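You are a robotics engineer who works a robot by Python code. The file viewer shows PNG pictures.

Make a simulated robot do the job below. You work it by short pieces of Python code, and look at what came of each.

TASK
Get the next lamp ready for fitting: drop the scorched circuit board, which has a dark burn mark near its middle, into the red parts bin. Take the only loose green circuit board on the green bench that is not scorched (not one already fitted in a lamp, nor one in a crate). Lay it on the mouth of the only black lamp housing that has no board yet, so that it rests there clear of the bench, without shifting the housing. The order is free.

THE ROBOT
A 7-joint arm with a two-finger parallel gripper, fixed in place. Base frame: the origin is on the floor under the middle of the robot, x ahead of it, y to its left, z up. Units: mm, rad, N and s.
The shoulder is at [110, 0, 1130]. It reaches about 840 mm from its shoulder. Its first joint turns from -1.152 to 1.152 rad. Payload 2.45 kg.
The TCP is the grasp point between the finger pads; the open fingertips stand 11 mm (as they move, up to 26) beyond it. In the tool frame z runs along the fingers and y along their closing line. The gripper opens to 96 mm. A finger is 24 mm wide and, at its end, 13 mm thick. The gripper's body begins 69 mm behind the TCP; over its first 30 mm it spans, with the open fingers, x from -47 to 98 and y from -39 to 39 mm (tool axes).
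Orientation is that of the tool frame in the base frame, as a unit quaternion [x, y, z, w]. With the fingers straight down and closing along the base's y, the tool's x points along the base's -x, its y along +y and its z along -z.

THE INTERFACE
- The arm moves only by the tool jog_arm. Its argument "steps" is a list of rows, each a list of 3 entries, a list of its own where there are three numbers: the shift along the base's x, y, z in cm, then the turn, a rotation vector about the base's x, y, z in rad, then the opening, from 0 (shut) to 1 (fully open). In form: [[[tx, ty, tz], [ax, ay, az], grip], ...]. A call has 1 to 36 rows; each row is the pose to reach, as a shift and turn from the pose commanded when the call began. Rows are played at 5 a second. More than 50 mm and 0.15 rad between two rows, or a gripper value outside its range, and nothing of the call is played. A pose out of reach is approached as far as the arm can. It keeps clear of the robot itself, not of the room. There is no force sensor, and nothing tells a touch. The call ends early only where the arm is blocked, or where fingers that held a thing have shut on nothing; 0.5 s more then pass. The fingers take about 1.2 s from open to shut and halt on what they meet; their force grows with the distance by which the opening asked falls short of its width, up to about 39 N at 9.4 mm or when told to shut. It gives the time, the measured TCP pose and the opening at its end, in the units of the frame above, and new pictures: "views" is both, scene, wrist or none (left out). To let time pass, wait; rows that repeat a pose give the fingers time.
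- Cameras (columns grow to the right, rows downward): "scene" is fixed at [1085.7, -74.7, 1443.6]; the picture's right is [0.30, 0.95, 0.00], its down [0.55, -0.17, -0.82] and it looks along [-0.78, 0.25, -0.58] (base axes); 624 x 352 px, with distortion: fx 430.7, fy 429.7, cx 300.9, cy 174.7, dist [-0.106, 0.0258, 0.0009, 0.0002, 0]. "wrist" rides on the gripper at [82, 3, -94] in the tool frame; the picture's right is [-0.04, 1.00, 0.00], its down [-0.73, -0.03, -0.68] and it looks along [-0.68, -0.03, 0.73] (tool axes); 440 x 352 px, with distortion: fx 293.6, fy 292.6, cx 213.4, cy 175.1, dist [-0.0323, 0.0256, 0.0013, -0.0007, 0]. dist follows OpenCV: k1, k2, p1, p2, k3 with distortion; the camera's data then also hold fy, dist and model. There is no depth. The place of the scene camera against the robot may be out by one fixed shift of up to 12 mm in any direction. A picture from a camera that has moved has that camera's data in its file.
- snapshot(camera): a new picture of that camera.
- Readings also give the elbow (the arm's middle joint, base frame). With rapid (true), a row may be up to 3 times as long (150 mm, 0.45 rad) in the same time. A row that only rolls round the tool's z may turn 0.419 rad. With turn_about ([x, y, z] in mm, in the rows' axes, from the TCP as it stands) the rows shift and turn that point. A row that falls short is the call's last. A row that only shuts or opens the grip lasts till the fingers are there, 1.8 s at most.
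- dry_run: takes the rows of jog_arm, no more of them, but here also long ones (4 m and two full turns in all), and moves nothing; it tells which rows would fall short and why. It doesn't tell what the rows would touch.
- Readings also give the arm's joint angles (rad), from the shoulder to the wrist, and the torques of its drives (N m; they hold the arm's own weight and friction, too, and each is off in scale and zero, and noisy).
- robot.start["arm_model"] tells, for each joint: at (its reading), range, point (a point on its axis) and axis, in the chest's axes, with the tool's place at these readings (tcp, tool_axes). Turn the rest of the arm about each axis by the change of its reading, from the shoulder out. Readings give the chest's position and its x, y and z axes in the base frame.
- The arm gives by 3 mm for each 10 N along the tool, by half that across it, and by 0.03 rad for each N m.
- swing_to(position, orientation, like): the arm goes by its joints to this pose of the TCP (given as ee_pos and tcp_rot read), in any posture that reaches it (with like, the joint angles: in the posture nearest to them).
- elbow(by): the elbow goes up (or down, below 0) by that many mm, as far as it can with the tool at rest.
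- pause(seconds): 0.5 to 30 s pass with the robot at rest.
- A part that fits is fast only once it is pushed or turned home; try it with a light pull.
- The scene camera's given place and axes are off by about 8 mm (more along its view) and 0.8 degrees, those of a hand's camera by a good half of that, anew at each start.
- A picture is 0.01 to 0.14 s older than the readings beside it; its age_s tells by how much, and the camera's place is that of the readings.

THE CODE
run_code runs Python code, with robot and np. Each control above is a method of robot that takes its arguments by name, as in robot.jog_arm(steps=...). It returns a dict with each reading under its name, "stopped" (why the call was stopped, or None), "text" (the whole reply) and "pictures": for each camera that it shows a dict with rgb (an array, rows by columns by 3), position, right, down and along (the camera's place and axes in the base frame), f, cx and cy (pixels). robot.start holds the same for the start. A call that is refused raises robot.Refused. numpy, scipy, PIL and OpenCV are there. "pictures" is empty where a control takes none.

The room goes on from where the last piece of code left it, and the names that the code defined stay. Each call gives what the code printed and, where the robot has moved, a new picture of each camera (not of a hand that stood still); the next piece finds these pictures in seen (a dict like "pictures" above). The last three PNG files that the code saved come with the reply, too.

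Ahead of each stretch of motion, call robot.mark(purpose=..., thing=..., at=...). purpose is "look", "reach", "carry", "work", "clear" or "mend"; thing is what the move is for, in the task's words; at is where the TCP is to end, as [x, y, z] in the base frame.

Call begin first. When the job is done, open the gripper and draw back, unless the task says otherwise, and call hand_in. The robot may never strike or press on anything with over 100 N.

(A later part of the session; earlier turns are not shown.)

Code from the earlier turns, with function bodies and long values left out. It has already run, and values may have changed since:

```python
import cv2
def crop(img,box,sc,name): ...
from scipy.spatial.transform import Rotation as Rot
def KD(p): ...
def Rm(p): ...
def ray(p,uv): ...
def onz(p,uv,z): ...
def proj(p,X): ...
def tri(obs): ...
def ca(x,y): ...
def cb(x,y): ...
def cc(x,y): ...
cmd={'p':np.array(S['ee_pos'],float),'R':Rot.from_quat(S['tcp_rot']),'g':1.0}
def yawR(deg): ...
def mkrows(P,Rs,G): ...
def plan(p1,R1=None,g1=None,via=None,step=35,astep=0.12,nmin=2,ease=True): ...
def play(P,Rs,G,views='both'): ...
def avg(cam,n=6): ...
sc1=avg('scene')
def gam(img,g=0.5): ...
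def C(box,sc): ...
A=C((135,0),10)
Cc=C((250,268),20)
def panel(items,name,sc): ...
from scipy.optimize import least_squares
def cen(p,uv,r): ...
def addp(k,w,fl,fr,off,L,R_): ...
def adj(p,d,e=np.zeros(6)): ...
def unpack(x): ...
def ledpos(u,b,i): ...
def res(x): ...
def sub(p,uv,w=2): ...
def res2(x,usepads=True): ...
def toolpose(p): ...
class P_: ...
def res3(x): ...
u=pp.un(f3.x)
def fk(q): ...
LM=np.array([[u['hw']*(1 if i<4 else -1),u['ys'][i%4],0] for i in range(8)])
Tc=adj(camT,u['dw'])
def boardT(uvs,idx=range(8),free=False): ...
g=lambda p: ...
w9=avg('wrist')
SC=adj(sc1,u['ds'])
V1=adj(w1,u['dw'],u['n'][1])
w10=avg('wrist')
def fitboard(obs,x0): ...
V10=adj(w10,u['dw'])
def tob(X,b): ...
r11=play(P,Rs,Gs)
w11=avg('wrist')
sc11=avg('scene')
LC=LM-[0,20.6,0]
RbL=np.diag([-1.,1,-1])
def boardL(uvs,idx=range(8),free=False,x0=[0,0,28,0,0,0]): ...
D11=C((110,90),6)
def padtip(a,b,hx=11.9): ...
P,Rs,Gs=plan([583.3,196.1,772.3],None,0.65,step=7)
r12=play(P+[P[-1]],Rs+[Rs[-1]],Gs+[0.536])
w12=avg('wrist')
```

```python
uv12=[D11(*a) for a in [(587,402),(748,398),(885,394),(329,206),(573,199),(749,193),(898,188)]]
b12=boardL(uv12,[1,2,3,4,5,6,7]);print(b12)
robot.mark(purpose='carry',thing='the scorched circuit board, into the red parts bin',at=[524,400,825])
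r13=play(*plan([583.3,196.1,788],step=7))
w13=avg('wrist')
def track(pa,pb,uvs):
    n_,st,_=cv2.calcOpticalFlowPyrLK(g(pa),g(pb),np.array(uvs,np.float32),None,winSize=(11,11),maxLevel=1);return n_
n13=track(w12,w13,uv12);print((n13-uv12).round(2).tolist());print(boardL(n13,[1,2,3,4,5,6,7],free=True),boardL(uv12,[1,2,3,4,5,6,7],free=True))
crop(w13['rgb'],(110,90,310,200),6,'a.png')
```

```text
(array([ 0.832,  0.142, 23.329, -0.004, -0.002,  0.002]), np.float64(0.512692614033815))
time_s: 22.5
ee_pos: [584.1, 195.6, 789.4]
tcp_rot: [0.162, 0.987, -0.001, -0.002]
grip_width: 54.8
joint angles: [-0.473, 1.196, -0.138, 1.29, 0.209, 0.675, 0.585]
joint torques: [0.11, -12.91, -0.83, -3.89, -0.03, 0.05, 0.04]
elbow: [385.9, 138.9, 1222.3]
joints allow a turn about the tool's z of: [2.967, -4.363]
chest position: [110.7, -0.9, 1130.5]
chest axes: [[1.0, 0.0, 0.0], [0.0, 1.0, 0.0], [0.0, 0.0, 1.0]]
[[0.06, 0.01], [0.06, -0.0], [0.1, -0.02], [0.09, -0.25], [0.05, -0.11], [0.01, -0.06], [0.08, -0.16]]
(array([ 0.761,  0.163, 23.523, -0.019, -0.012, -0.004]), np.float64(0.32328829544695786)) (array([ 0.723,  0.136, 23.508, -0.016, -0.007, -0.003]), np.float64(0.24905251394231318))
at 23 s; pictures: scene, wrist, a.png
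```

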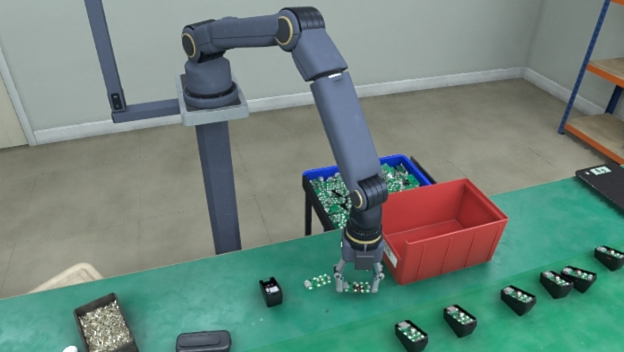

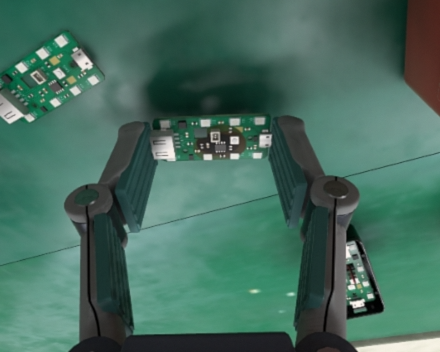

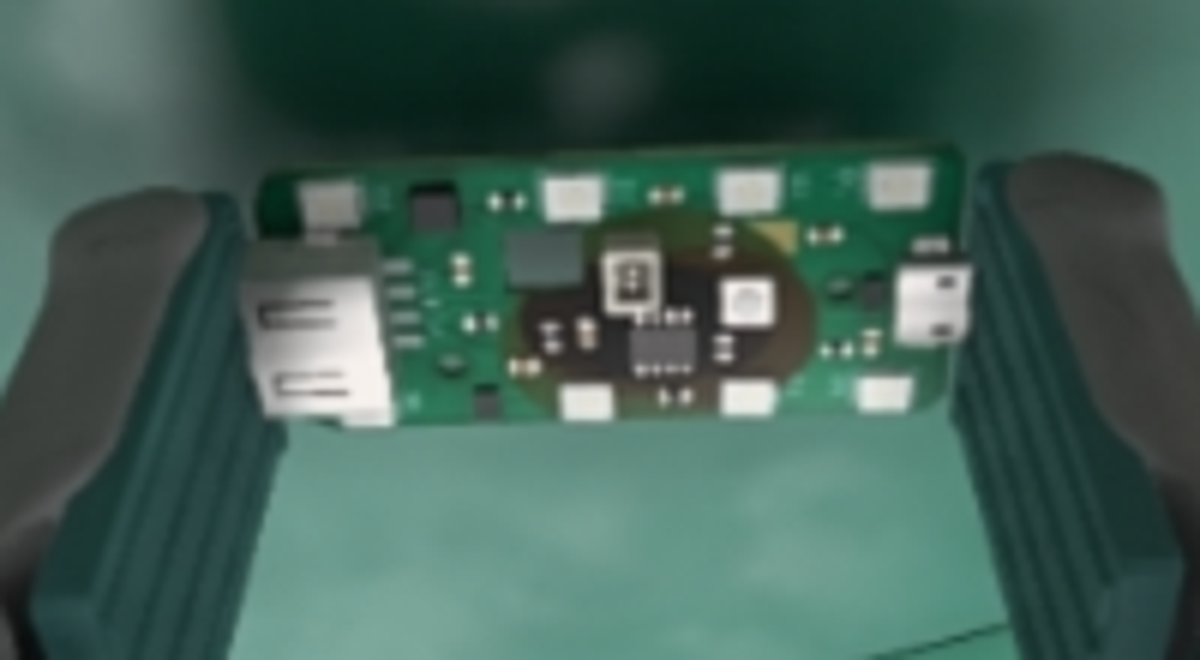

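```python
pl=plan([524,395,822],yawR(0),via=[[580,190,860],[520,175,905],[520,270,915],[524,402,925]],step=30)
print(np.round(pl[0]))
r14=play(*pl)
w14=avg('wrist')
n14=track(w13,w14,n13);print((n14-n13).round(2).tolist())
crop(w14['rgb'],(110,90,310,200),6,'a.png')
```

```text
[[581. 195. 804.]
 [576. 193. 824.]
 [567. 194. 845.]
 [555. 201. 867.]
 [543. 218. 884.]
 [534. 242. 896.]
 [528. 270. 901.]
 [525. 299. 902.]
 [524. 328. 899.]
 [523. 354. 891.]
 [523. 375. 877.]
 [524. 389. 858.]
 [524. 395. 839.]
 [524. 395. 822.]]
time_s: 25.7
ee_pos: [525.3, 395.4, 821.3]
tcp_rot: [0.0, 1.0, 0.001, -0.001]
grip_width: 54.8
joint angles: [-0.801, 1.288, -0.094, 0.925, 0.117, 0.934, 0.705]
joint torques: [0.17, -14.57, -0.32, -4.66, 0.04, -0.09, 0.02]
elbow: [333.0, 227.8, 1192.2]
joints allow a turn about the tool's z of: [2.618, -4.189]
chest position: [110.7, -0.9, 1130.5]
chest axes: [[1.0, 0.0, 0.0], [0.0, 1.0, 0.0], [0.0, 0.0, 1.0]]
[[-0.14000000059604645, -0.1599999964237213], [0.009999999776482582, -0.1899999976158142], [-0.30000001192092896, -0.11999999731779099], [-0.25999999046325684, 0.10999999940395355], [0.09000000357627869, -0.03999999910593033], [0.029999999329447746, -0.09000000357627869], [0.14000000059604645, 0.12999999523162842]]
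at 26 s; pictures: scene, wrist, a.png
```

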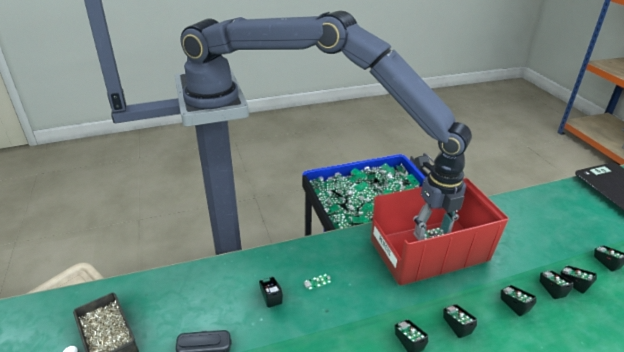

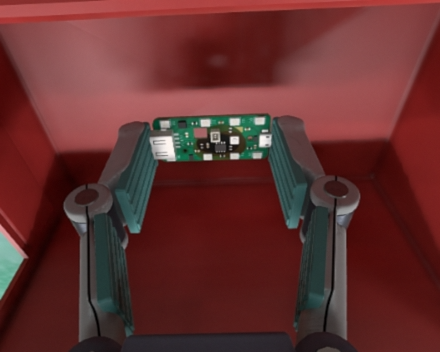

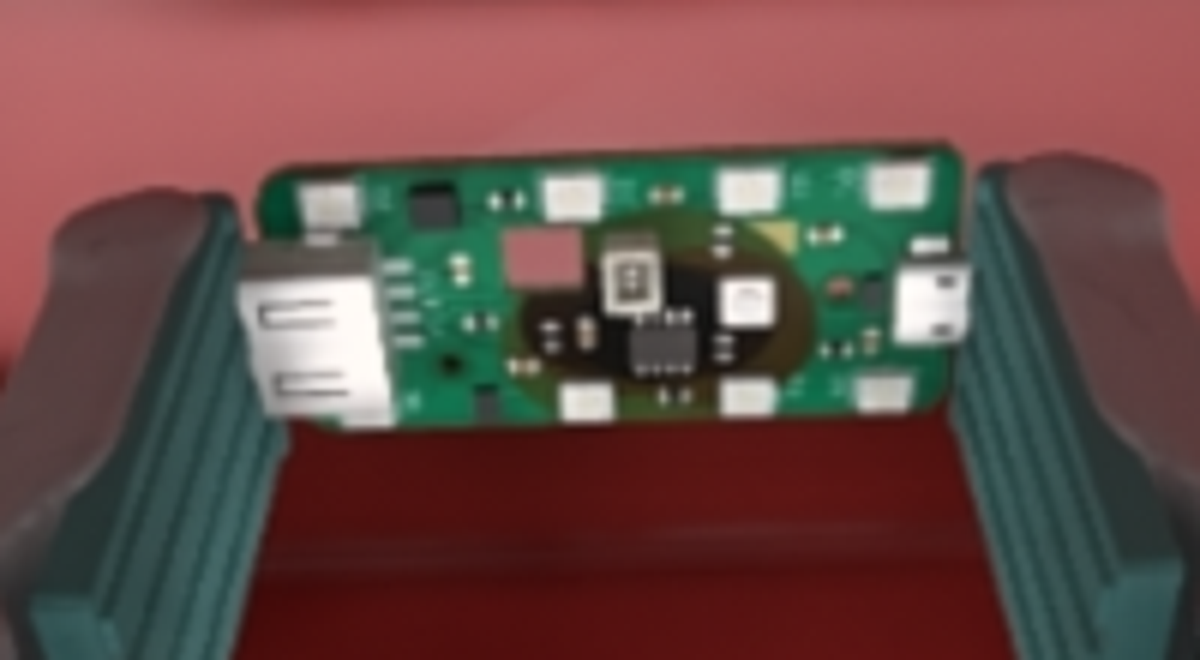

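```python
robot.mark(purpose='clear',thing='the scorched circuit board',at=[524,395,822])
r15=play([cmd['p']],[cmd['R']],[0.69])
```

```text
time_s: 26.7
ee_pos: [525.3, 395.3, 821.7]
tcp_rot: [0.0, 1.0, 0.001, -0.001]
grip_width: 66.2
joint angles: [-0.801, 1.286, -0.094, 0.927, 0.117, 0.932, 0.705]
joint torques: [0.15, -14.1, -0.29, -4.82, 0.0, -0.01, 0.03]
elbow: [329.9, 225.1, 1193.7]
joints allow a turn about the tool's z of: [2.618, -4.189]
chest position: [110.7, -0.9, 1130.5]
chest axes: [[1.0, 0.0, 0.0], [0.0, 1.0, 0.0], [0.0, 0.0, 1.0]]
at 27 s; pictures: scene, wrist
```

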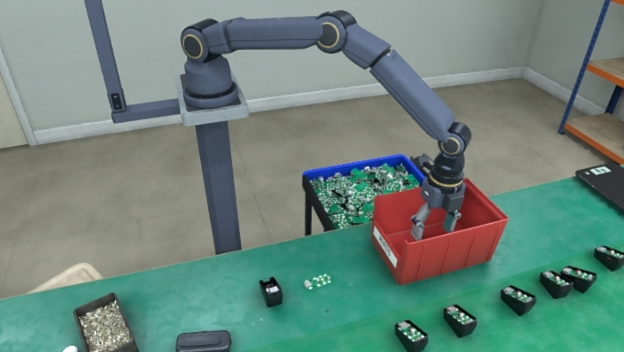

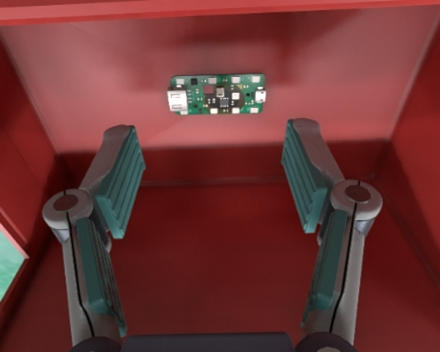

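```python
robot.mark(purpose='reach',thing='the loose green circuit board that is not scorched',at=[535,132,773])
pl=plan([534.5,132.3,786],yawR(6.2),via=[[524,398,915],[524,270,910],[534,125,905]],step=34)
print(np.round(pl[0]))
r16=play(*pl)
w16=avg('wrist');sc16=avg('scene')
print(fk(r16['joint angles']))
crop(w16['rgb'],(110,90,310,200),6,'a.png')
crop(gam(w16['rgb']),(0,70,110,220),7,'b.png')
```

```text
[[524. 393. 841.]
 [524. 383. 863.]
 [524. 363. 880.]
 [525. 335. 891.]
 [526. 303. 897.]
 [527. 270. 897.]
 [528. 236. 893.]
 [530. 204. 885.]
 [531. 175. 871.]
 [533. 152. 852.]
 [534. 138. 828.]
 [534. 133. 805.]
 [534. 132. 786.]]
time_s: 29.7
ee_pos: [535.4, 132.2, 785.3]
tcp_rot: [-0.056, 0.998, 0.0, -0.004]
grip_width: 66.2
joint angles: [-0.319, 1.068, -0.024, 1.637, 0.054, 0.443, 0.147]
joint torques: [-0.2, -12.06, -0.09, -2.78, 0.01, -0.07, 0.07]
elbow: [394.3, 92.9, 1263.0]
joints allow a turn about the tool's z of: [3.665, -4.014]
chest position: [110.7, -0.9, 1130.5]
chest axes: [[1.0, 0.0, 0.0], [0.0, 1.0, 0.0], [0.0, 0.0, 1.0]]
[535.486 132.737 786.564]
at 30 s; pictures: scene, wrist, a.png, b.png
```

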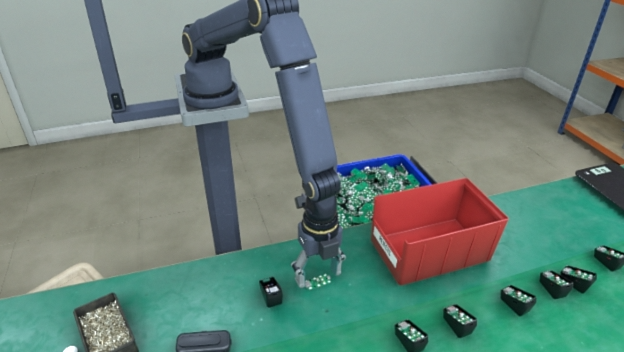

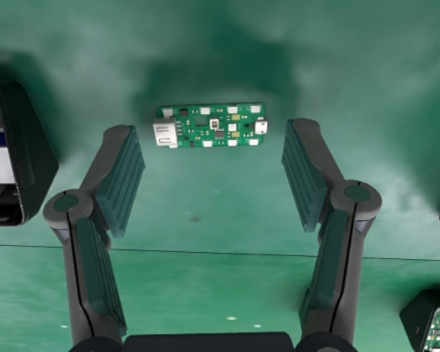

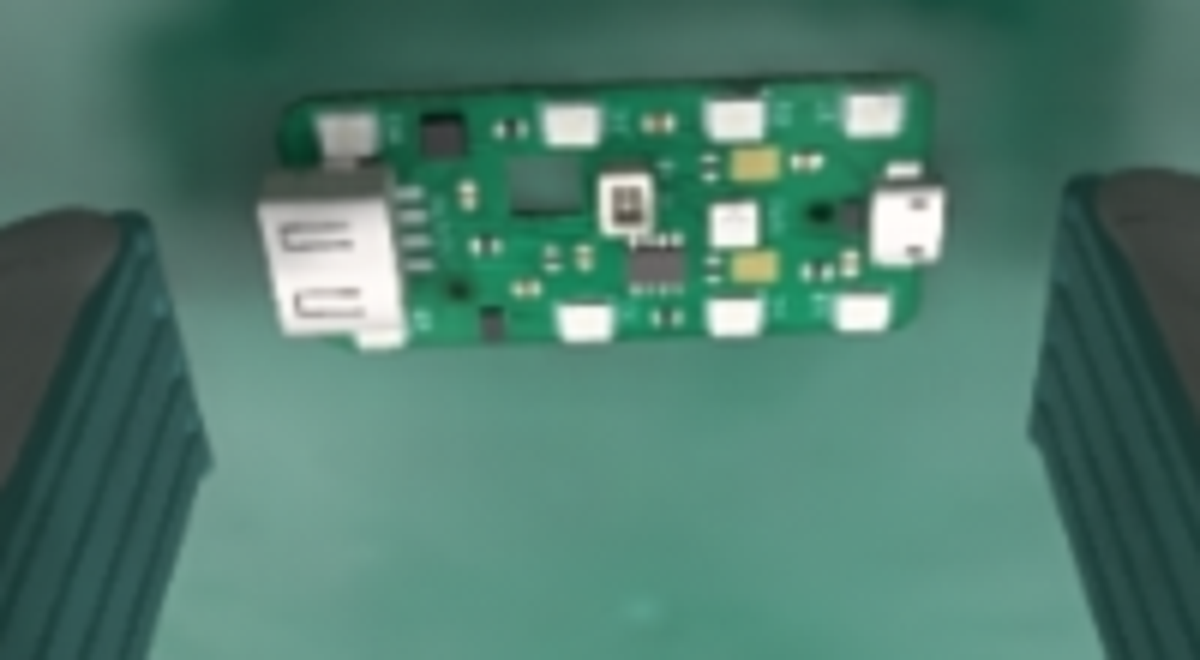

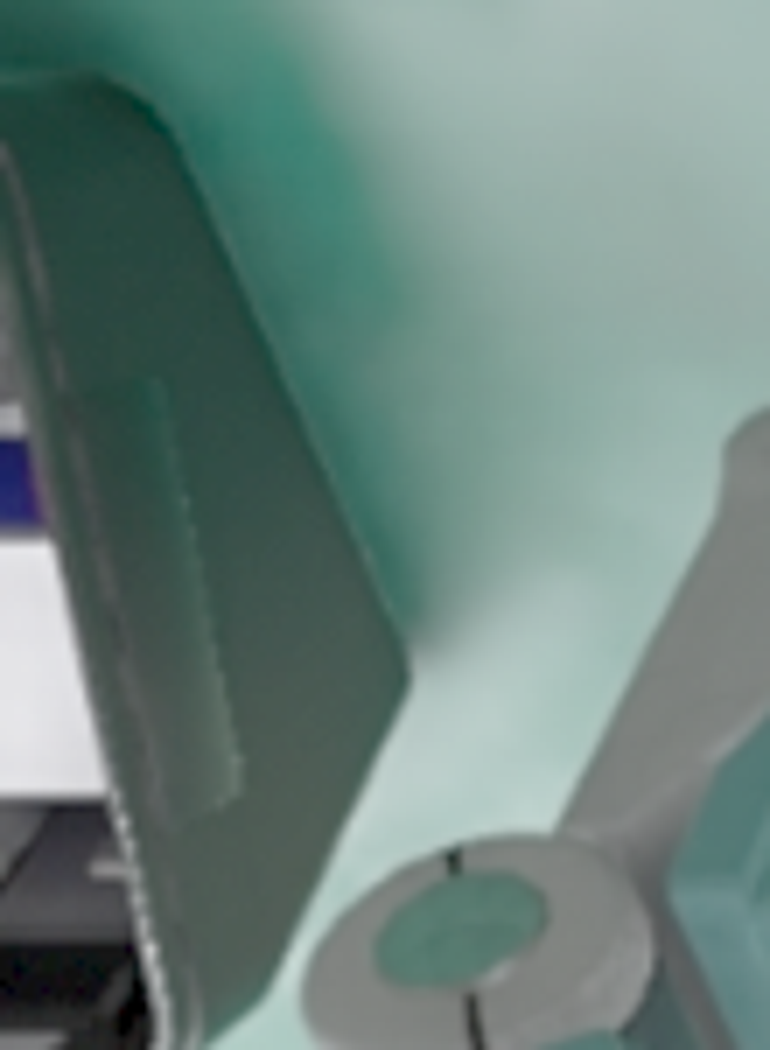

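```python
b16=boardL([D11(*a) for a in [(586,323),(735,317),(862,313),(347,134),(572,125),(735,120),(873,115)]],[1,2,3,4,5,6,7]);print(b16)
dxy=cmd['R'].apply([b16[0][0]+0.5,b16[0][1],0])
tgt=cmd['p']+dxy+[0,0,-(b16[0][2]-22.9)];print(tgt)
assert np.linalg.norm(dxy)<3 and 771<tgt[2]<774
P,Rs,Gs=plan(tgt,None,0.65,step=7)
r17=play(P+[P[-1]],Rs+[Rs[-1]],Gs+[0.536])
w17=avg('wrist')
print(fk(r17['joint angles']))
crop(w17['rgb'],(110,90,310,200),6,'a.png')
panel([(gam(w9['rgb'],.6),(0,185,90,285)),(gam(w12['rgb'],.6),(335,235,405,345))],'b.png',8)
panel([(gam(w10['rgb'],.6),(0,60,60,135)),(gam(w10['rgb'],.6),(0,160,95,230))],'c.png',9)
```

```text
(array([-0.483, -0.185, 36.276, -0.002, -0.004,  0.001]), np.float64(0.47909154115746416))
[534.503 132.114 772.624]
time_s: 31.2
ee_pos: [536.5, 132.0, 773.5]
tcp_rot: [-0.055, 0.998, 0.0, -0.003]
grip_width: 54.9
joint angles: [-0.319, 1.101, -0.024, 1.621, 0.056, 0.424, 0.148]
joint torques: [-0.12, -11.15, 0.36, -2.62, 0.03, -0.04, 0.04]
elbow: [395.3, 93.3, 1251.7]
joints allow a turn about the tool's z of: [3.665, -4.014]
chest position: [110.7, -0.9, 1130.5]
chest axes: [[1.0, 0.0, 0.0], [0.0, 1.0, 0.0], [0.0, 0.0, 1.0]]
[535.701 132.698 774.199]
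at 31 s; pictures: scene, wrist, a.png, b.png, c.png
```

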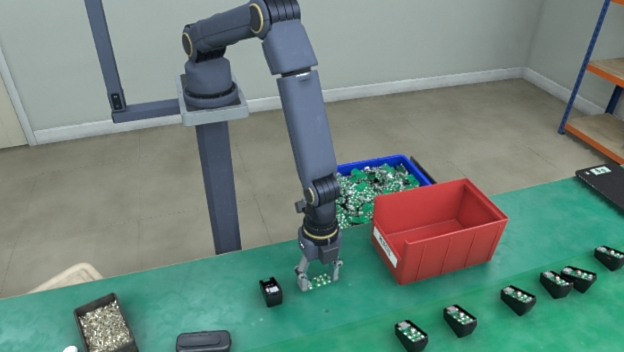

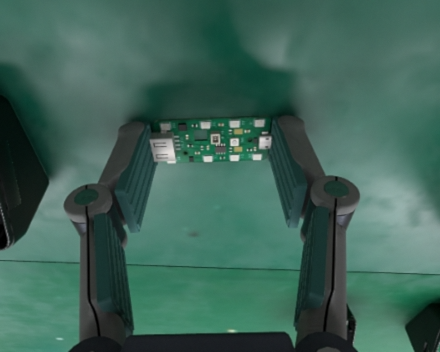

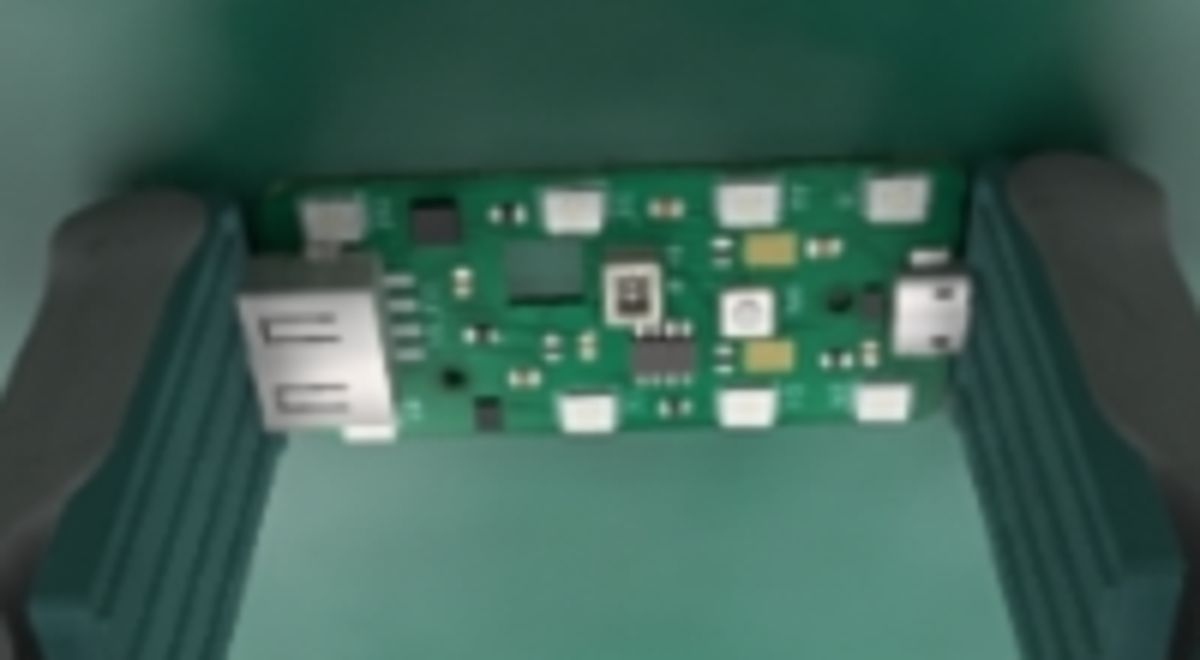

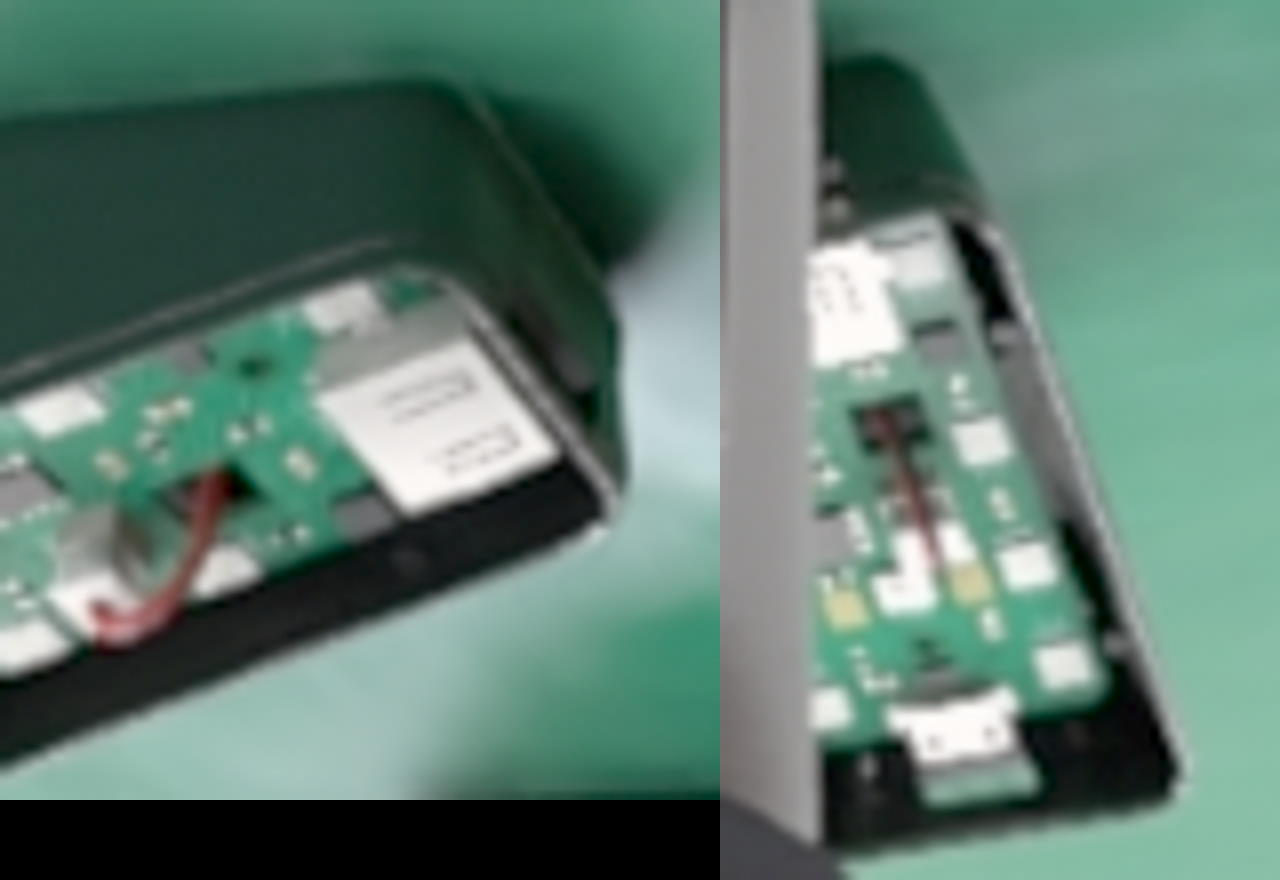

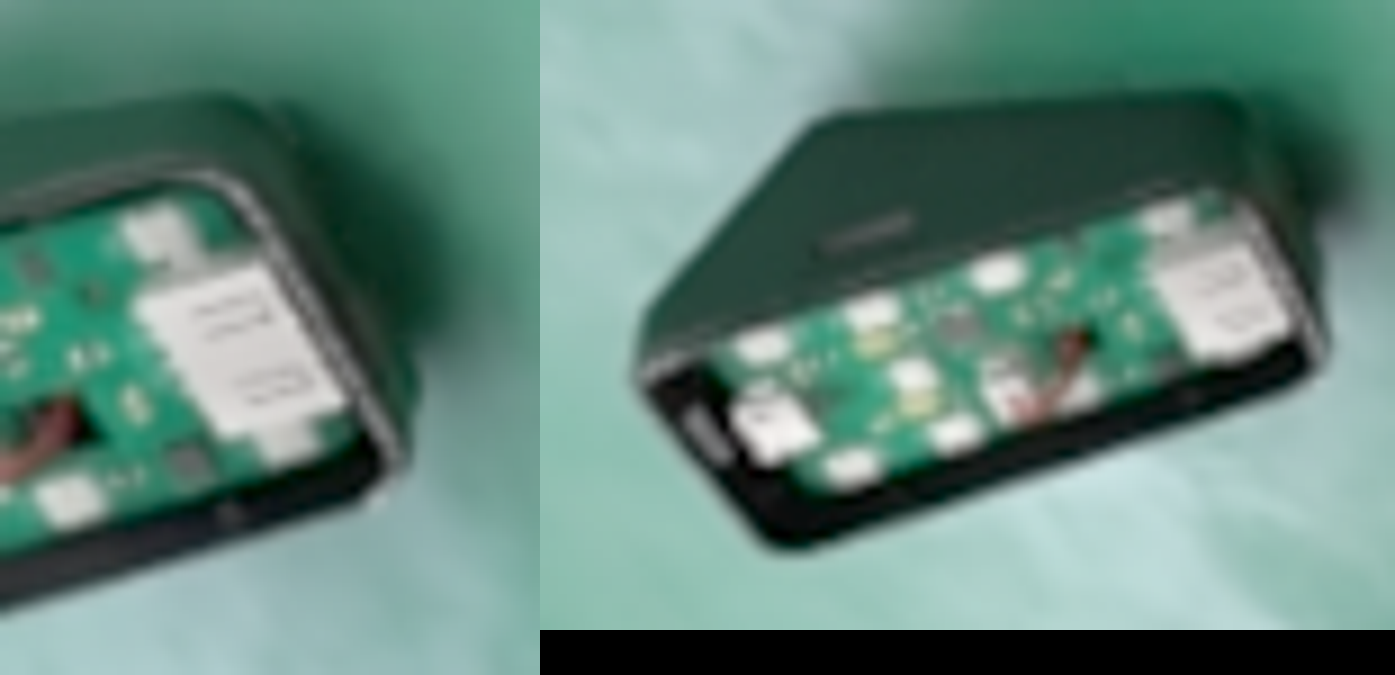

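```python
uv17=[D11(*a) for a in [(588,413),(747,408),(883,402),(332,220),(574,212),(749,205),(896,200)]]
b17=boardL(uv17,[1,2,3,4,5,6,7]);print(b17)
# wrist view 16 placed by the board it shows
def cam_from_board(bt,b):
    Rtb=Rot.from_rotvec(bt[3:]).as_matrix()@RbL;Rwb=Rot.from_euler('z',b[2]).as_matrix();c=np.r_[b[:2],u['z']]+Rwb@[0,20.6,0]
    Rwt=Rwb@Rtb.T;t=c-Rwt@bt[:3];q=dict(Tc);q['position']=t+Rwt@Tc['position'];q['right'],q['down'],q['along']=(Rwt@Rm(Tc)).T;return q,t
V16,t16=cam_from_board(b16[0],u['good']);print(t16,V16['position'],adj(w16,u['dw'])['position'])
K16=C((0,70),7)
rim=[(V1,A(*a),o,.4) for a,o in [((330,672),.5),((500,625),.5),((700,570),.5),((900,517),.5),((1012,90),0),((1020,200),0),((1026,320),0),((1030,420),0),((157,260),0),((185,385),0),((212,500),0),((238,620),0),((270,190),0),((390,160),0),((560,110),0),((800,50),0),((900,28),0)]]
rim+=[(V16,K16(*a),o,.5) for a,o in [((20,400),-.5),((52,545),-.5),((85,700),-.5),((122,822),0),((160,1000),0)]]
rim+=[(SC,Cc(*a),o,.8) for a,o in [((330,208),0),((280,218),0),((430,180),.5),((520,265),.5),((590,375),.5),((400,515),-.5),((480,490),-.5),((560,468),-.5)]]
def hR(x): return (Rot.from_euler('z',x[3])*Rot.from_euler('y',-x[4])).as_matrix()
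def rimres(x,rim):
    Rh=hR(x);r=[]
    for p,uv,off,s in rim:
        o,d=ray(p,uv);o=Rh.T@(o-x[:3]);d=Rh.T@d;q=np.abs((o-d*o[2]/d[2])[:2])-(x[5:7]-4)
        r.append((np.linalg.norm(np.maximum(q,0))+min(q.max(),0)-4-off)/s)
    return np.array(r)
fh=least_squares(rimres,[540,31,776,0.07,0.4,31,14.5],args=(rim,));hx_=fh.x
print(fh.x,np.degrees(fh.x[3:5]),np.sqrt(np.diag(np.linalg.inv(fh.jac.T@fh.jac))),fh.fun.round(1))
for X in u['X'][-2:]: print(hR(hx_).T@(X-hx_[:3]))
# slope of a fitted board
K10=C((0,160),9)
ob=[(i,K10(a[0]-540,a[1])) for i,a in [(0,(1168,218)),(1,(997,272)),(2,(872,312)),(3,(762,347)),(6,(955,433)),(7,(853,468))]]
ff=least_squares(lambda x:np.concatenate([proj(V10,x[:3]+hR(x)@[LC[i][1],-LC[i][0],0])[0]-uv for i,uv in ob]),[720,370,772,0.1,0.4]);print(ff.x,np.degrees(ff.x[3:]),ff.fun.round(1))
```

```text
(array([-0.537,  0.134, 23.731, -0.001, -0.002,  0.   ]), np.float64(0.3890251372830467))
[534.836 131.762 785.711] [455.145 126.701 874.309] [456.407 129.237 875.202]
[539.694  31.04  777.586   0.078   0.379  30.665  15.497] [ 4.446 21.702] [0.127 0.115 0.211 0.007 0.007 0.182 0.119] [ 0.7  0.5  0.4  0.5  0.   0.2 -0.1 -0.6 -0.6 -0.5 -0.2  0.4 -1.3 -1.
  0.4  1.1  1.   1.3  0.7 -0.3 -0.6 -1.8  0.3  1.4 -0.6 -1.2 -1.6  0.5
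  0.4  0.9]
[ 5.     4.964 -8.672]
[15.893 -9.363  0.447]
[711.533 345.441 775.801   0.065   0.397] [ 3.731 22.722] [ 0.1 -0.1  0.   0.1 -0.1  0.1  0.   0.1  0.1 -0.1 -0.  -0.2]
at 31 s; pictures: none, as the robot has not moved
```

```python
hx_=fh.x.copy();hx_[4]=np.radians(22);Rh=hR(hx_)
Rplace=Rot.from_matrix(np.array([Rh[:,1],Rh[:,0],-Rh[:,2]]).T)
hover=hx_[:3]+Rh@[1.2,0.5,25.5+22]+(np.array([534.5,132.3,786])-t16)
pl=plan(hover,Rplace,via=[[534.5,134,835],[522,90,850],[512,30,852]],step=25,astep=0.14)
n=len(pl[0]);rv=(Rplace*cmd['R'].inv()).as_rotvec()
ww=np.ones(n);ww[0]=0.15;ww[1]=0.7;ww[-1]=0.5;ss=np.cumsum(ww)/ww.sum()
pl=(pl[0],[Rot.from_rotvec(rv*s)*cmd['R'] for s in ss],pl[2]);print(n,np.linalg.norm(rv)/ww.sum())
tp=np.array([[x,y,25.5] for x in(-12,12) for y in(-41,-27,0,27,41)])
for p,r in zip(pl[0],pl[1]):
    W=p+r.apply(tp);Lh=(W-hx_[:3])@Rh;d=np.maximum(np.c_[np.abs(Lh[:,:2])-[33,18],Lh[:,2]],0)
    print(p.round(),round(np.linalg.norm(d,axis=1).min(),1),round(W[:,2].min()-747.6,1))
print(robot.dry_run(steps=mkrows(*pl))['text'])
```

```text
15 0.12260246531700217
[534. 132. 780.] 42.1 6.4
[534. 131. 788.] 41.2 14.0
[534. 130. 798.] 39.1 22.3
[533. 126. 808.] 35.9 31.1
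[531. 120. 818.] 33.3 39.6
[529. 112. 826.] 32.7 47.1
[527. 102. 833.] 34.1 52.9
[525.  91. 838.] 36.9 56.8
[522.  79. 842.] 40.0 58.9
[521.  67. 843.] 41.5 59.4
[519.  56. 843.] 40.3 58.1
[519.  45. 840.] 38.1 54.9
[519.  37. 836.] 34.6 49.7
[521.  32. 829.] 28.8 42.5
[523.  31. 822.] 22.4 35.8
every row is in reach
at 31 s; pictures: scene, wrist
```

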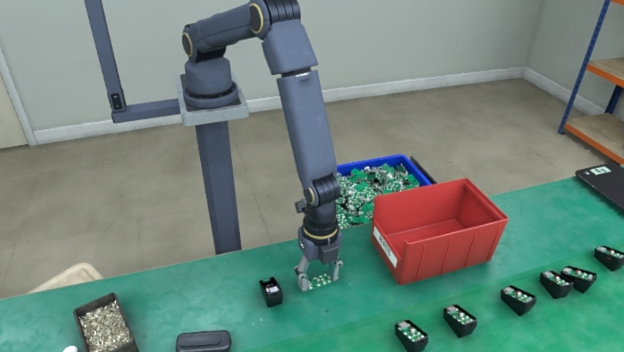

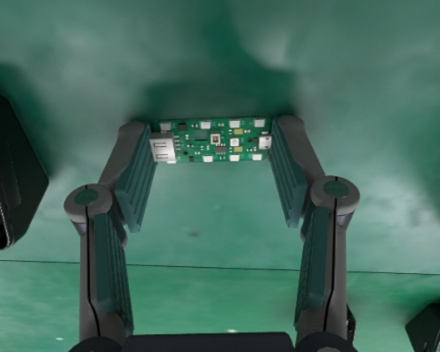

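```python
robot.mark(purpose='carry',thing='the green circuit board, onto the mouth of the empty black lamp housing',at=[float(v) for v in (hover-Rh[:,2]*20.5).round()])
r18=play(*pl)
w18=avg('wrist');sc18=avg('scene')
print(fk(r18['joint angles']),cmd['p'])
crop(gam(w18['rgb'],.55),(115,65,305,185),7,'a.png')
crop(gam(sc18['rgb'],.7),(235,240,310,315),12,'b.png')
```

```text
time_s: 34.7
ee_pos: [521.6, 31.2, 822.4]
tcp_rot: [0.665, 0.722, 0.141, 0.131]
grip_width: 54.9
joint angles: [0.197, 0.909, 0.307, 2.135, 0.623, -0.33, 0.801]
joint torques: [0.08, -10.08, 2.19, -1.72, -0.18, -0.25, 0.02]
elbow: [377.7, -43.9, 1305.6]
joints allow a turn about the tool's z of: [3.491, -6.283]
chest position: [110.7, -0.9, 1130.5]
chest axes: [[1.0, 0.0, 0.0], [0.0, 1.0, 0.0], [0.0, 0.0, 1.0]]
[522.224  31.256 822.948] [522.689  30.784 822.365]
at 35 s; pictures: scene, wrist, a.png, b.png
```

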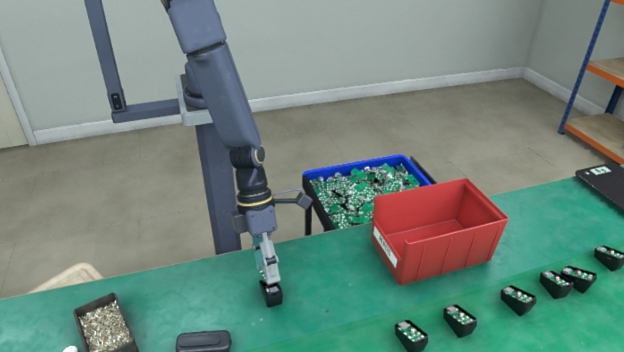

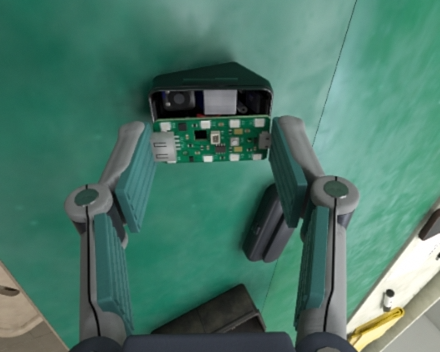

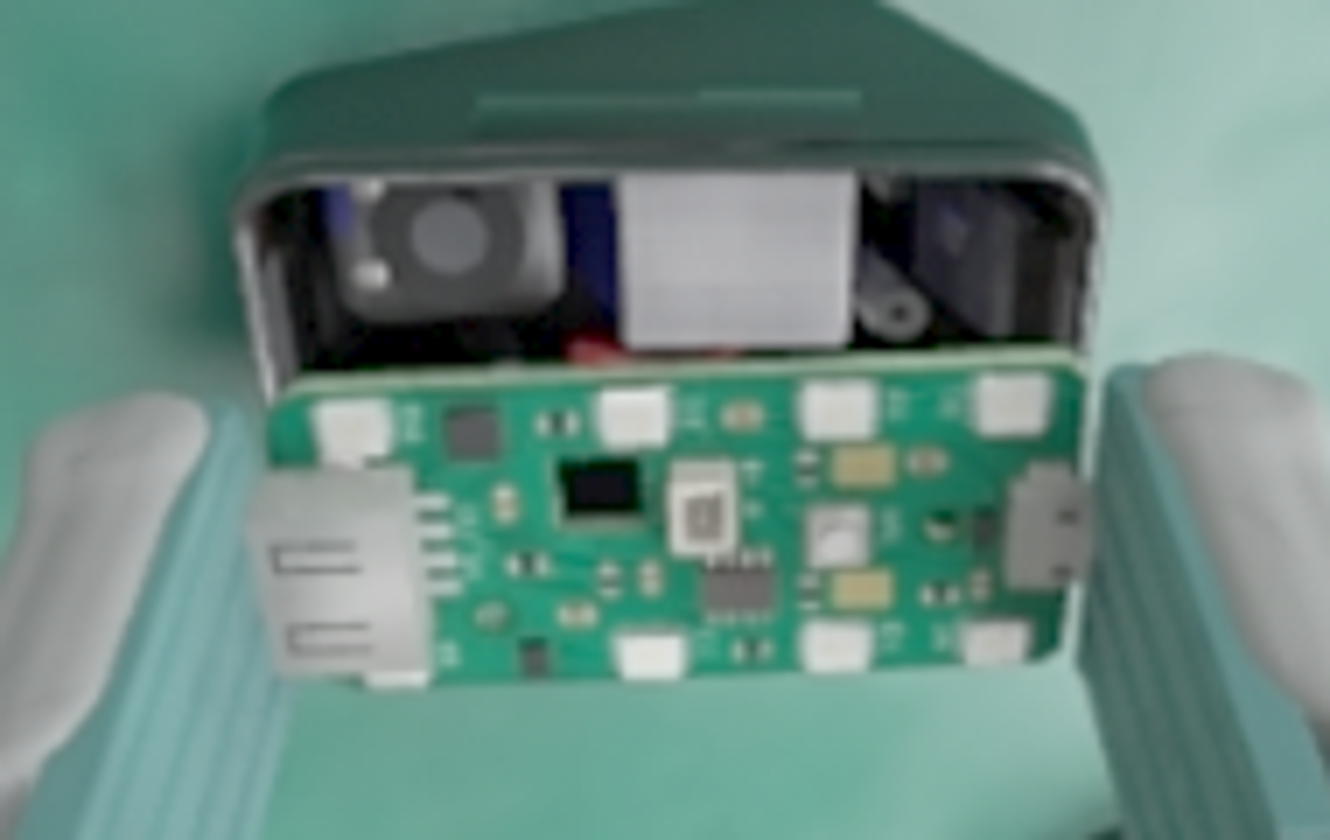

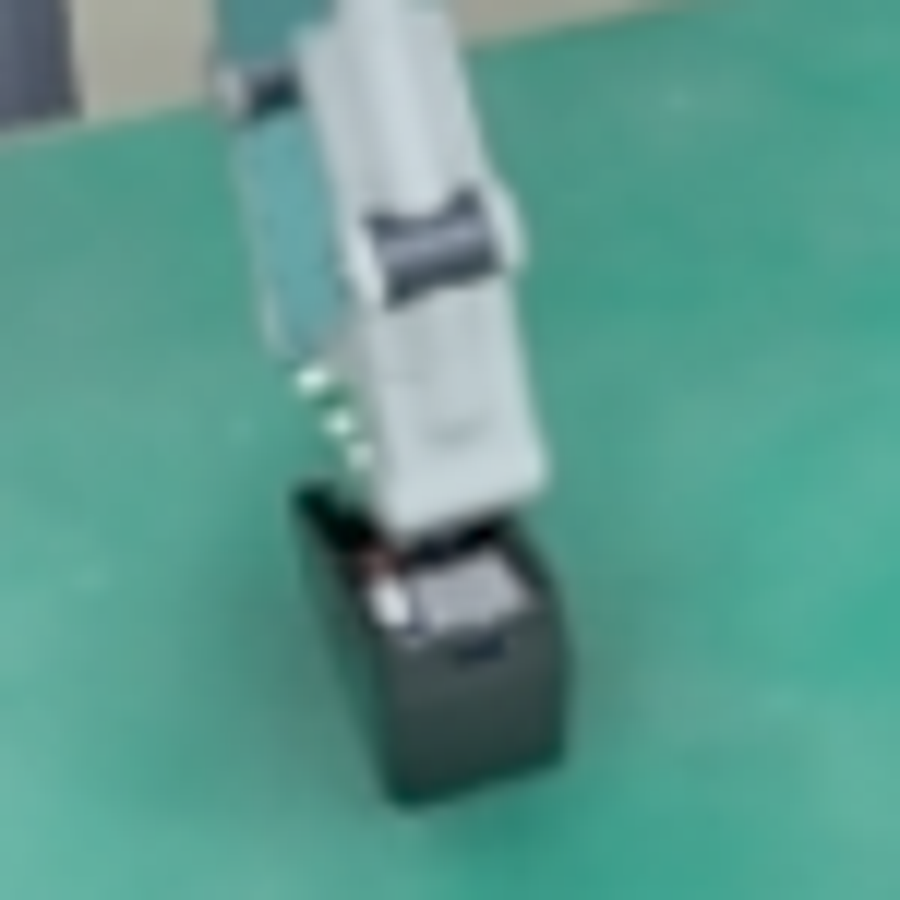

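```python
K18=C((115,65),7)
b18=boardL([K18(*a) for a in [(651,657),(836,651),(995,643),(352,433),(633,421),(838,413),(1011,407)]],[1,2,3,4,5,6,7]);print(b18)
r18pts=[((320,178),0),((500,173),0),((700,169),0),((900,168),0),((1020,168),0),((245,245),0),((258,320),0),((270,385),0),((1097,235),0),((1090,290),0),((1084,335),0)]
common=[(A(352,390),K18(897,313),None),(A(633,258),K18(623,349),None),(A(390,318),K18(849,346),None),(A(795,320),K18(448,238),None),(A(868,258),K18(372,274),None)]
K18s=C((235,240),12)
sl=[(0,cen(sc18,K18s(312,379),1.5)),(1,cen(sc18,K18s(338,424),1.4))]
def rs18(x):
    h=x[:7];e=x[7:13];V=adj(w18,u['dw'],e);X=x[13:].reshape(-1,3)
    r=list(rimres(h,rim+[(V,K18(*a),o,.3) for a,o in r18pts]))+list(e/[1.2,1.2,1.2,.003,.003,.003])
    for Xi,(a,b,_) in zip(X,common): r+=list((proj(V1,Xi)[0]-a)/.5)+list((proj(V,Xi)[0]-b)/.5)
    t,Rt=toolpose(adj(w18,np.zeros(6),e))
    for i,uv in sl: r+=list((proj(SC,t+Rt@(b18[0][:3]+RbL@LC[i]))[0]-uv)/.4)
    return np.array(r)
V18=adj(w18,u['dw'])
f18=least_squares(rs18,np.r_[fh.x,np.zeros(6),np.ravel([tri([(V1,a),(V18,b)])[0] for a,b,_ in common])],x_scale='jac')
h=f18.x[:7];print(h,np.degrees(h[3:5]),f18.x[7:13],np.sqrt(np.mean(f18.fun**2)),f18.fun[-4:])
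t,Rt=toolpose(adj(w18,np.zeros(6),f18.x[7:13]))
mT=Rt.T@(h[:3]-t);print('mouth in tool',mT);print(Rt.T@hR(h))
print((f18.x[13:].reshape(-1,3)-h[:3])@hR(h))
print([onz(Tc,K18(*a),mT[2]).round(1).tolist() for a,o in r18pts])
```

```text
(array([-0.427,  0.105, 23.618, -0.   , -0.003, -0.002]), np.float64(0.42328970427534207))
[539.727  31.084 777.655   0.067   0.386  30.844  15.563] [ 3.819 22.134] [-1.42   0.809 -0.554 -0.     0.002  0.001] 0.7001977337020455 [-1.087  0.159 -0.861 -0.125]
mouth in tool [-1.102 -0.368 47.748]
[[-0.016  1.     0.008]
 [ 1.     0.016 -0.002]
 [-0.002  0.008 -1.   ]]
[[ 17.623   0.156  -6.896]
 [ -4.25   -3.494  -8.443]
 [ 13.908  -3.452  -8.123]
 [-17.758   4.469 -12.68 ]
 [-24.171   1.425 -12.823]]
[[15.2, -24.7, 47.7], [15.0, -11.9, 47.7], [14.7, 2.2, 47.7], [14.2, 16.4, 47.7], [13.8, 24.9, 47.7], [10.2, -31.0, 47.7], [4.1, -31.1, 47.7], [-1.5, -31.2, 47.7], [8.4, 30.8, 47.7], [3.9, 30.7, 47.7], [0.1, 30.6, 47.7]]
at 35 s; pictures: none, as the robot has not moved
```

```python
R2=cmd['R']*Rot.from_rotvec([0,0,0.021])
r19=play(*plan(cmd['p']+cmd['R'].apply([-0.7,0.6,20.9]),R2,step=6))
w19=avg('wrist');sc19=avg('scene')
print(fk(r19['joint angles']),cmd['p'])
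crop(gam(w19['rgb'],.55),(115,65,305,185),7,'a.png')
crop(gam(sc19['rgb'],.7),(235,240,310,315),12,'b.png')
```

```text
time_s: 36.3
ee_pos: [532.9, 30.7, 803.9]
tcp_rot: [0.674, 0.713, 0.142, 0.128]
grip_width: 54.9
joint angles: [0.199, 0.976, 0.305, 2.075, 0.62, -0.337, 0.81]
joint torques: [0.45, -9.53, 2.95, -1.7, -0.3, -0.35, 0.09]
elbow: [388.0, -47.7, 1288.3]
joints allow a turn about the tool's z of: [3.491, -6.283]
chest position: [110.7, -0.9, 1130.5]
chest axes: [[1.0, 0.0, 0.0], [0.0, 1.0, 0.0], [0.0, 0.0, 1.0]]
[531.958  30.263 804.576] [531.103  30.736 803.212]
at 36 s; pictures: scene, wrist, a.png, b.png
```

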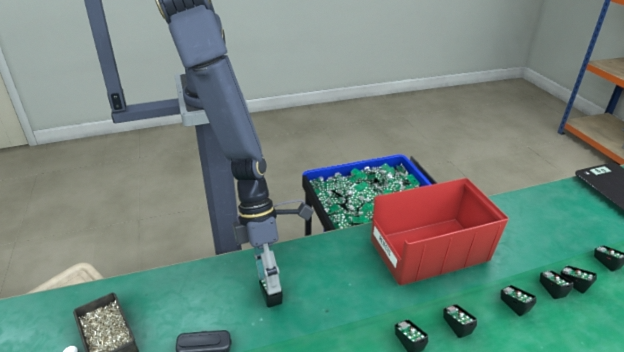

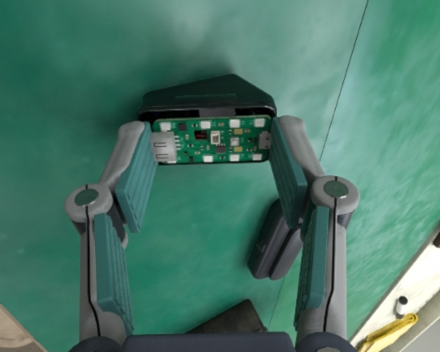

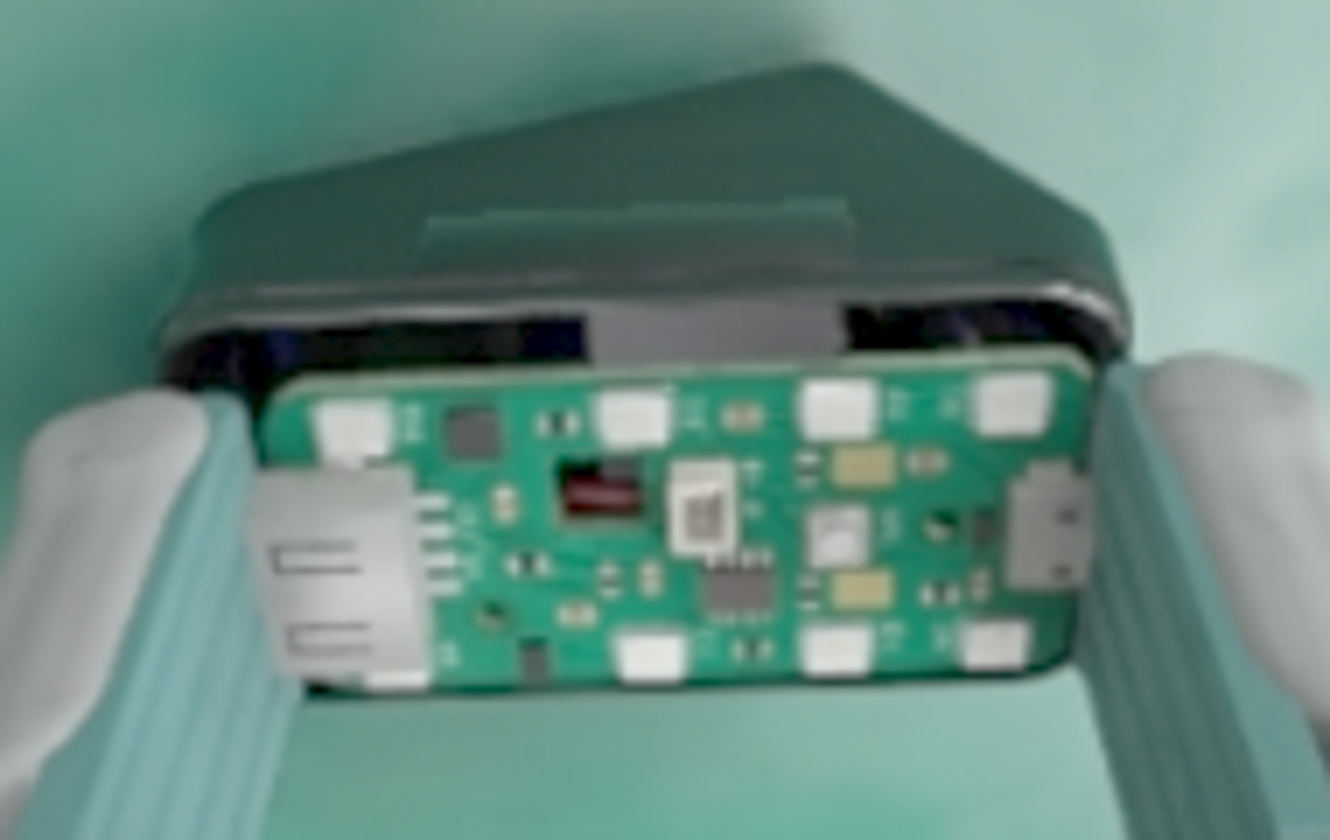

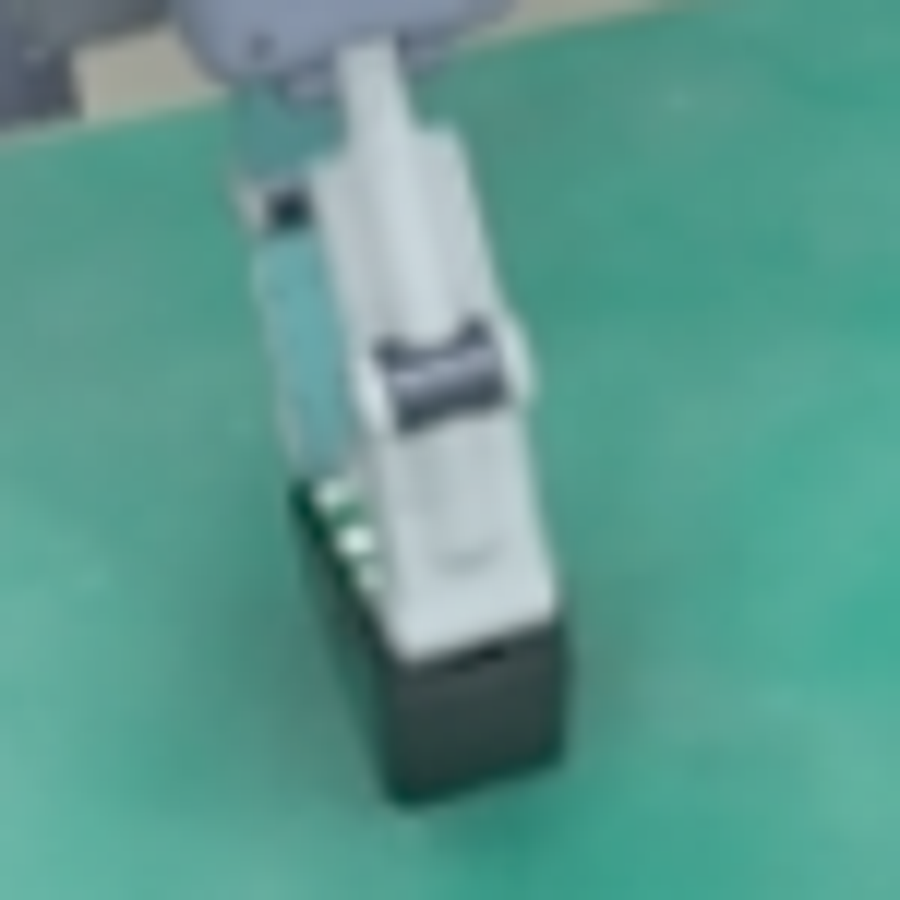

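```python
for z in (25.5,26.5,27.5):
    print(z,[onz(Tc,K18(*a),z).round(1).tolist()[:2] for a in [(300,318),(560,307),(800,298),(1040,288),(160,375),(1128,345),(400,699),(700,690),(1000,679)]])
panel([(gam(s['rgb'],.7),(255,272,290,312)) for s in (sc16,sc18,sc19)],'a.png',13)
for s in (sc1,sc16,sc18,sc19):
    im=s['rgb'][...,1].astype(float)
    print([round(float(np.sum(np.clip((im[y,258:272]-35)/(im[y,258:262].mean()-35),0,1))),2) for y in (284,290,296,302)],[round(float(np.sum(np.clip((im[y,276:290]-35)/(im[y,286:290].mean()-35),0,1))),2) for y in (296,300)],[round(float(np.sum(np.clip((im[302:313,x]-35)/(im[309:312,x].mean()-35),0,1))),2) for x in (270,275,279)])
```

```text
25.5 [[16.5, -22.8], [16.6, -6.6], [16.5, 8.3], [16.6, 23.1], [12.9, -32.4], [12.3, 29.0], [-14.7, -20.8], [-14.9, 0.9], [-14.8, 22.5]]
26.5 [[16.0, -23.1], [16.0, -6.7], [16.0, 8.3], [16.1, 23.3], [12.3, -32.7], [11.8, 29.2], [-15.6, -21.0], [-15.7, 0.9], [-15.6, 22.7]]
27.5 [[15.4, -23.3], [15.4, -6.8], [15.4, 8.4], [15.5, 23.5], [11.7, -33.0], [11.2, 29.4], [-16.4, -21.2], [-16.5, 0.9], [-16.5, 22.8]]
[3.2, 10.8, 7.36, 7.67] [7.33, 7.15] [5.41, 6.69, 7.8]
[3.33, 10.67, 7.14, 7.62] [7.33, 7.02] [5.4, 6.7, 7.86]
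[7.07, 10.6, 7.24, 7.75] [7.31, 7.2] [5.38, 6.71, 7.78]
[12.35, 10.89, 6.74, 7.69] [7.08, 7.17] [5.38, 6.67, 7.73]
at 36 s; pictures: a.png
```

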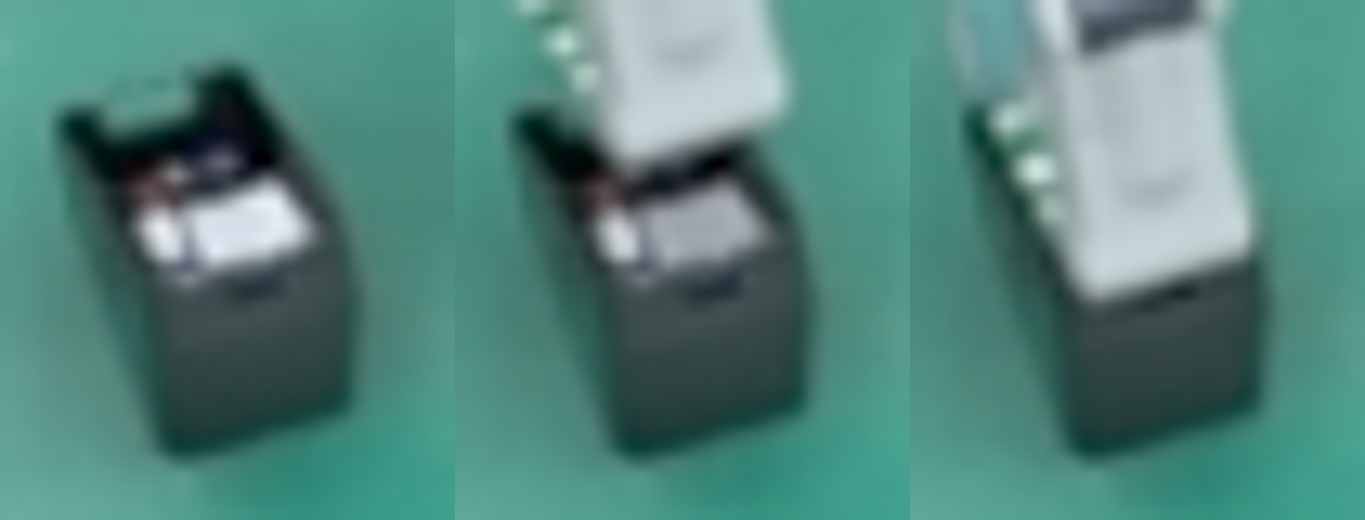

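```python
back=cmd['p']+cmd['R'].apply([0,0,-90])+[0,0,10]
robot.mark(purpose='clear',thing='the green circuit board on the lamp housing',at=[float(v) for v in back.round()])
r20=play([cmd['p']],[cmd['R']],[0.66])
w20=avg('wrist');sc20=avg('scene')
crop(gam(w20['rgb'],.55),(115,65,305,185),7,'a.png')
crop(gam(sc20['rgb'],.7),(235,240,310,315),12,'b.png')
```

```text
time_s: 37.0
ee_pos: [532.8, 30.8, 803.8]
tcp_rot: [0.675, 0.713, 0.142, 0.127]
grip_width: 63.0
joint angles: [0.199, 0.976, 0.305, 2.075, 0.62, -0.339, 0.81]
joint torques: [0.13, -9.99, 2.48, -1.92, -0.17, -0.3, 0.03]
elbow: [386.4, -47.2, 1288.0]
joints allow a turn about the tool's z of: [3.491, -6.283]
chest position: [110.7, -0.9, 1130.5]
chest axes: [[1.0, 0.0, 0.0], [0.0, 1.0, 0.0], [0.0, 0.0, 1.0]]
at 37 s; pictures: scene, wrist, a.png, b.png
```

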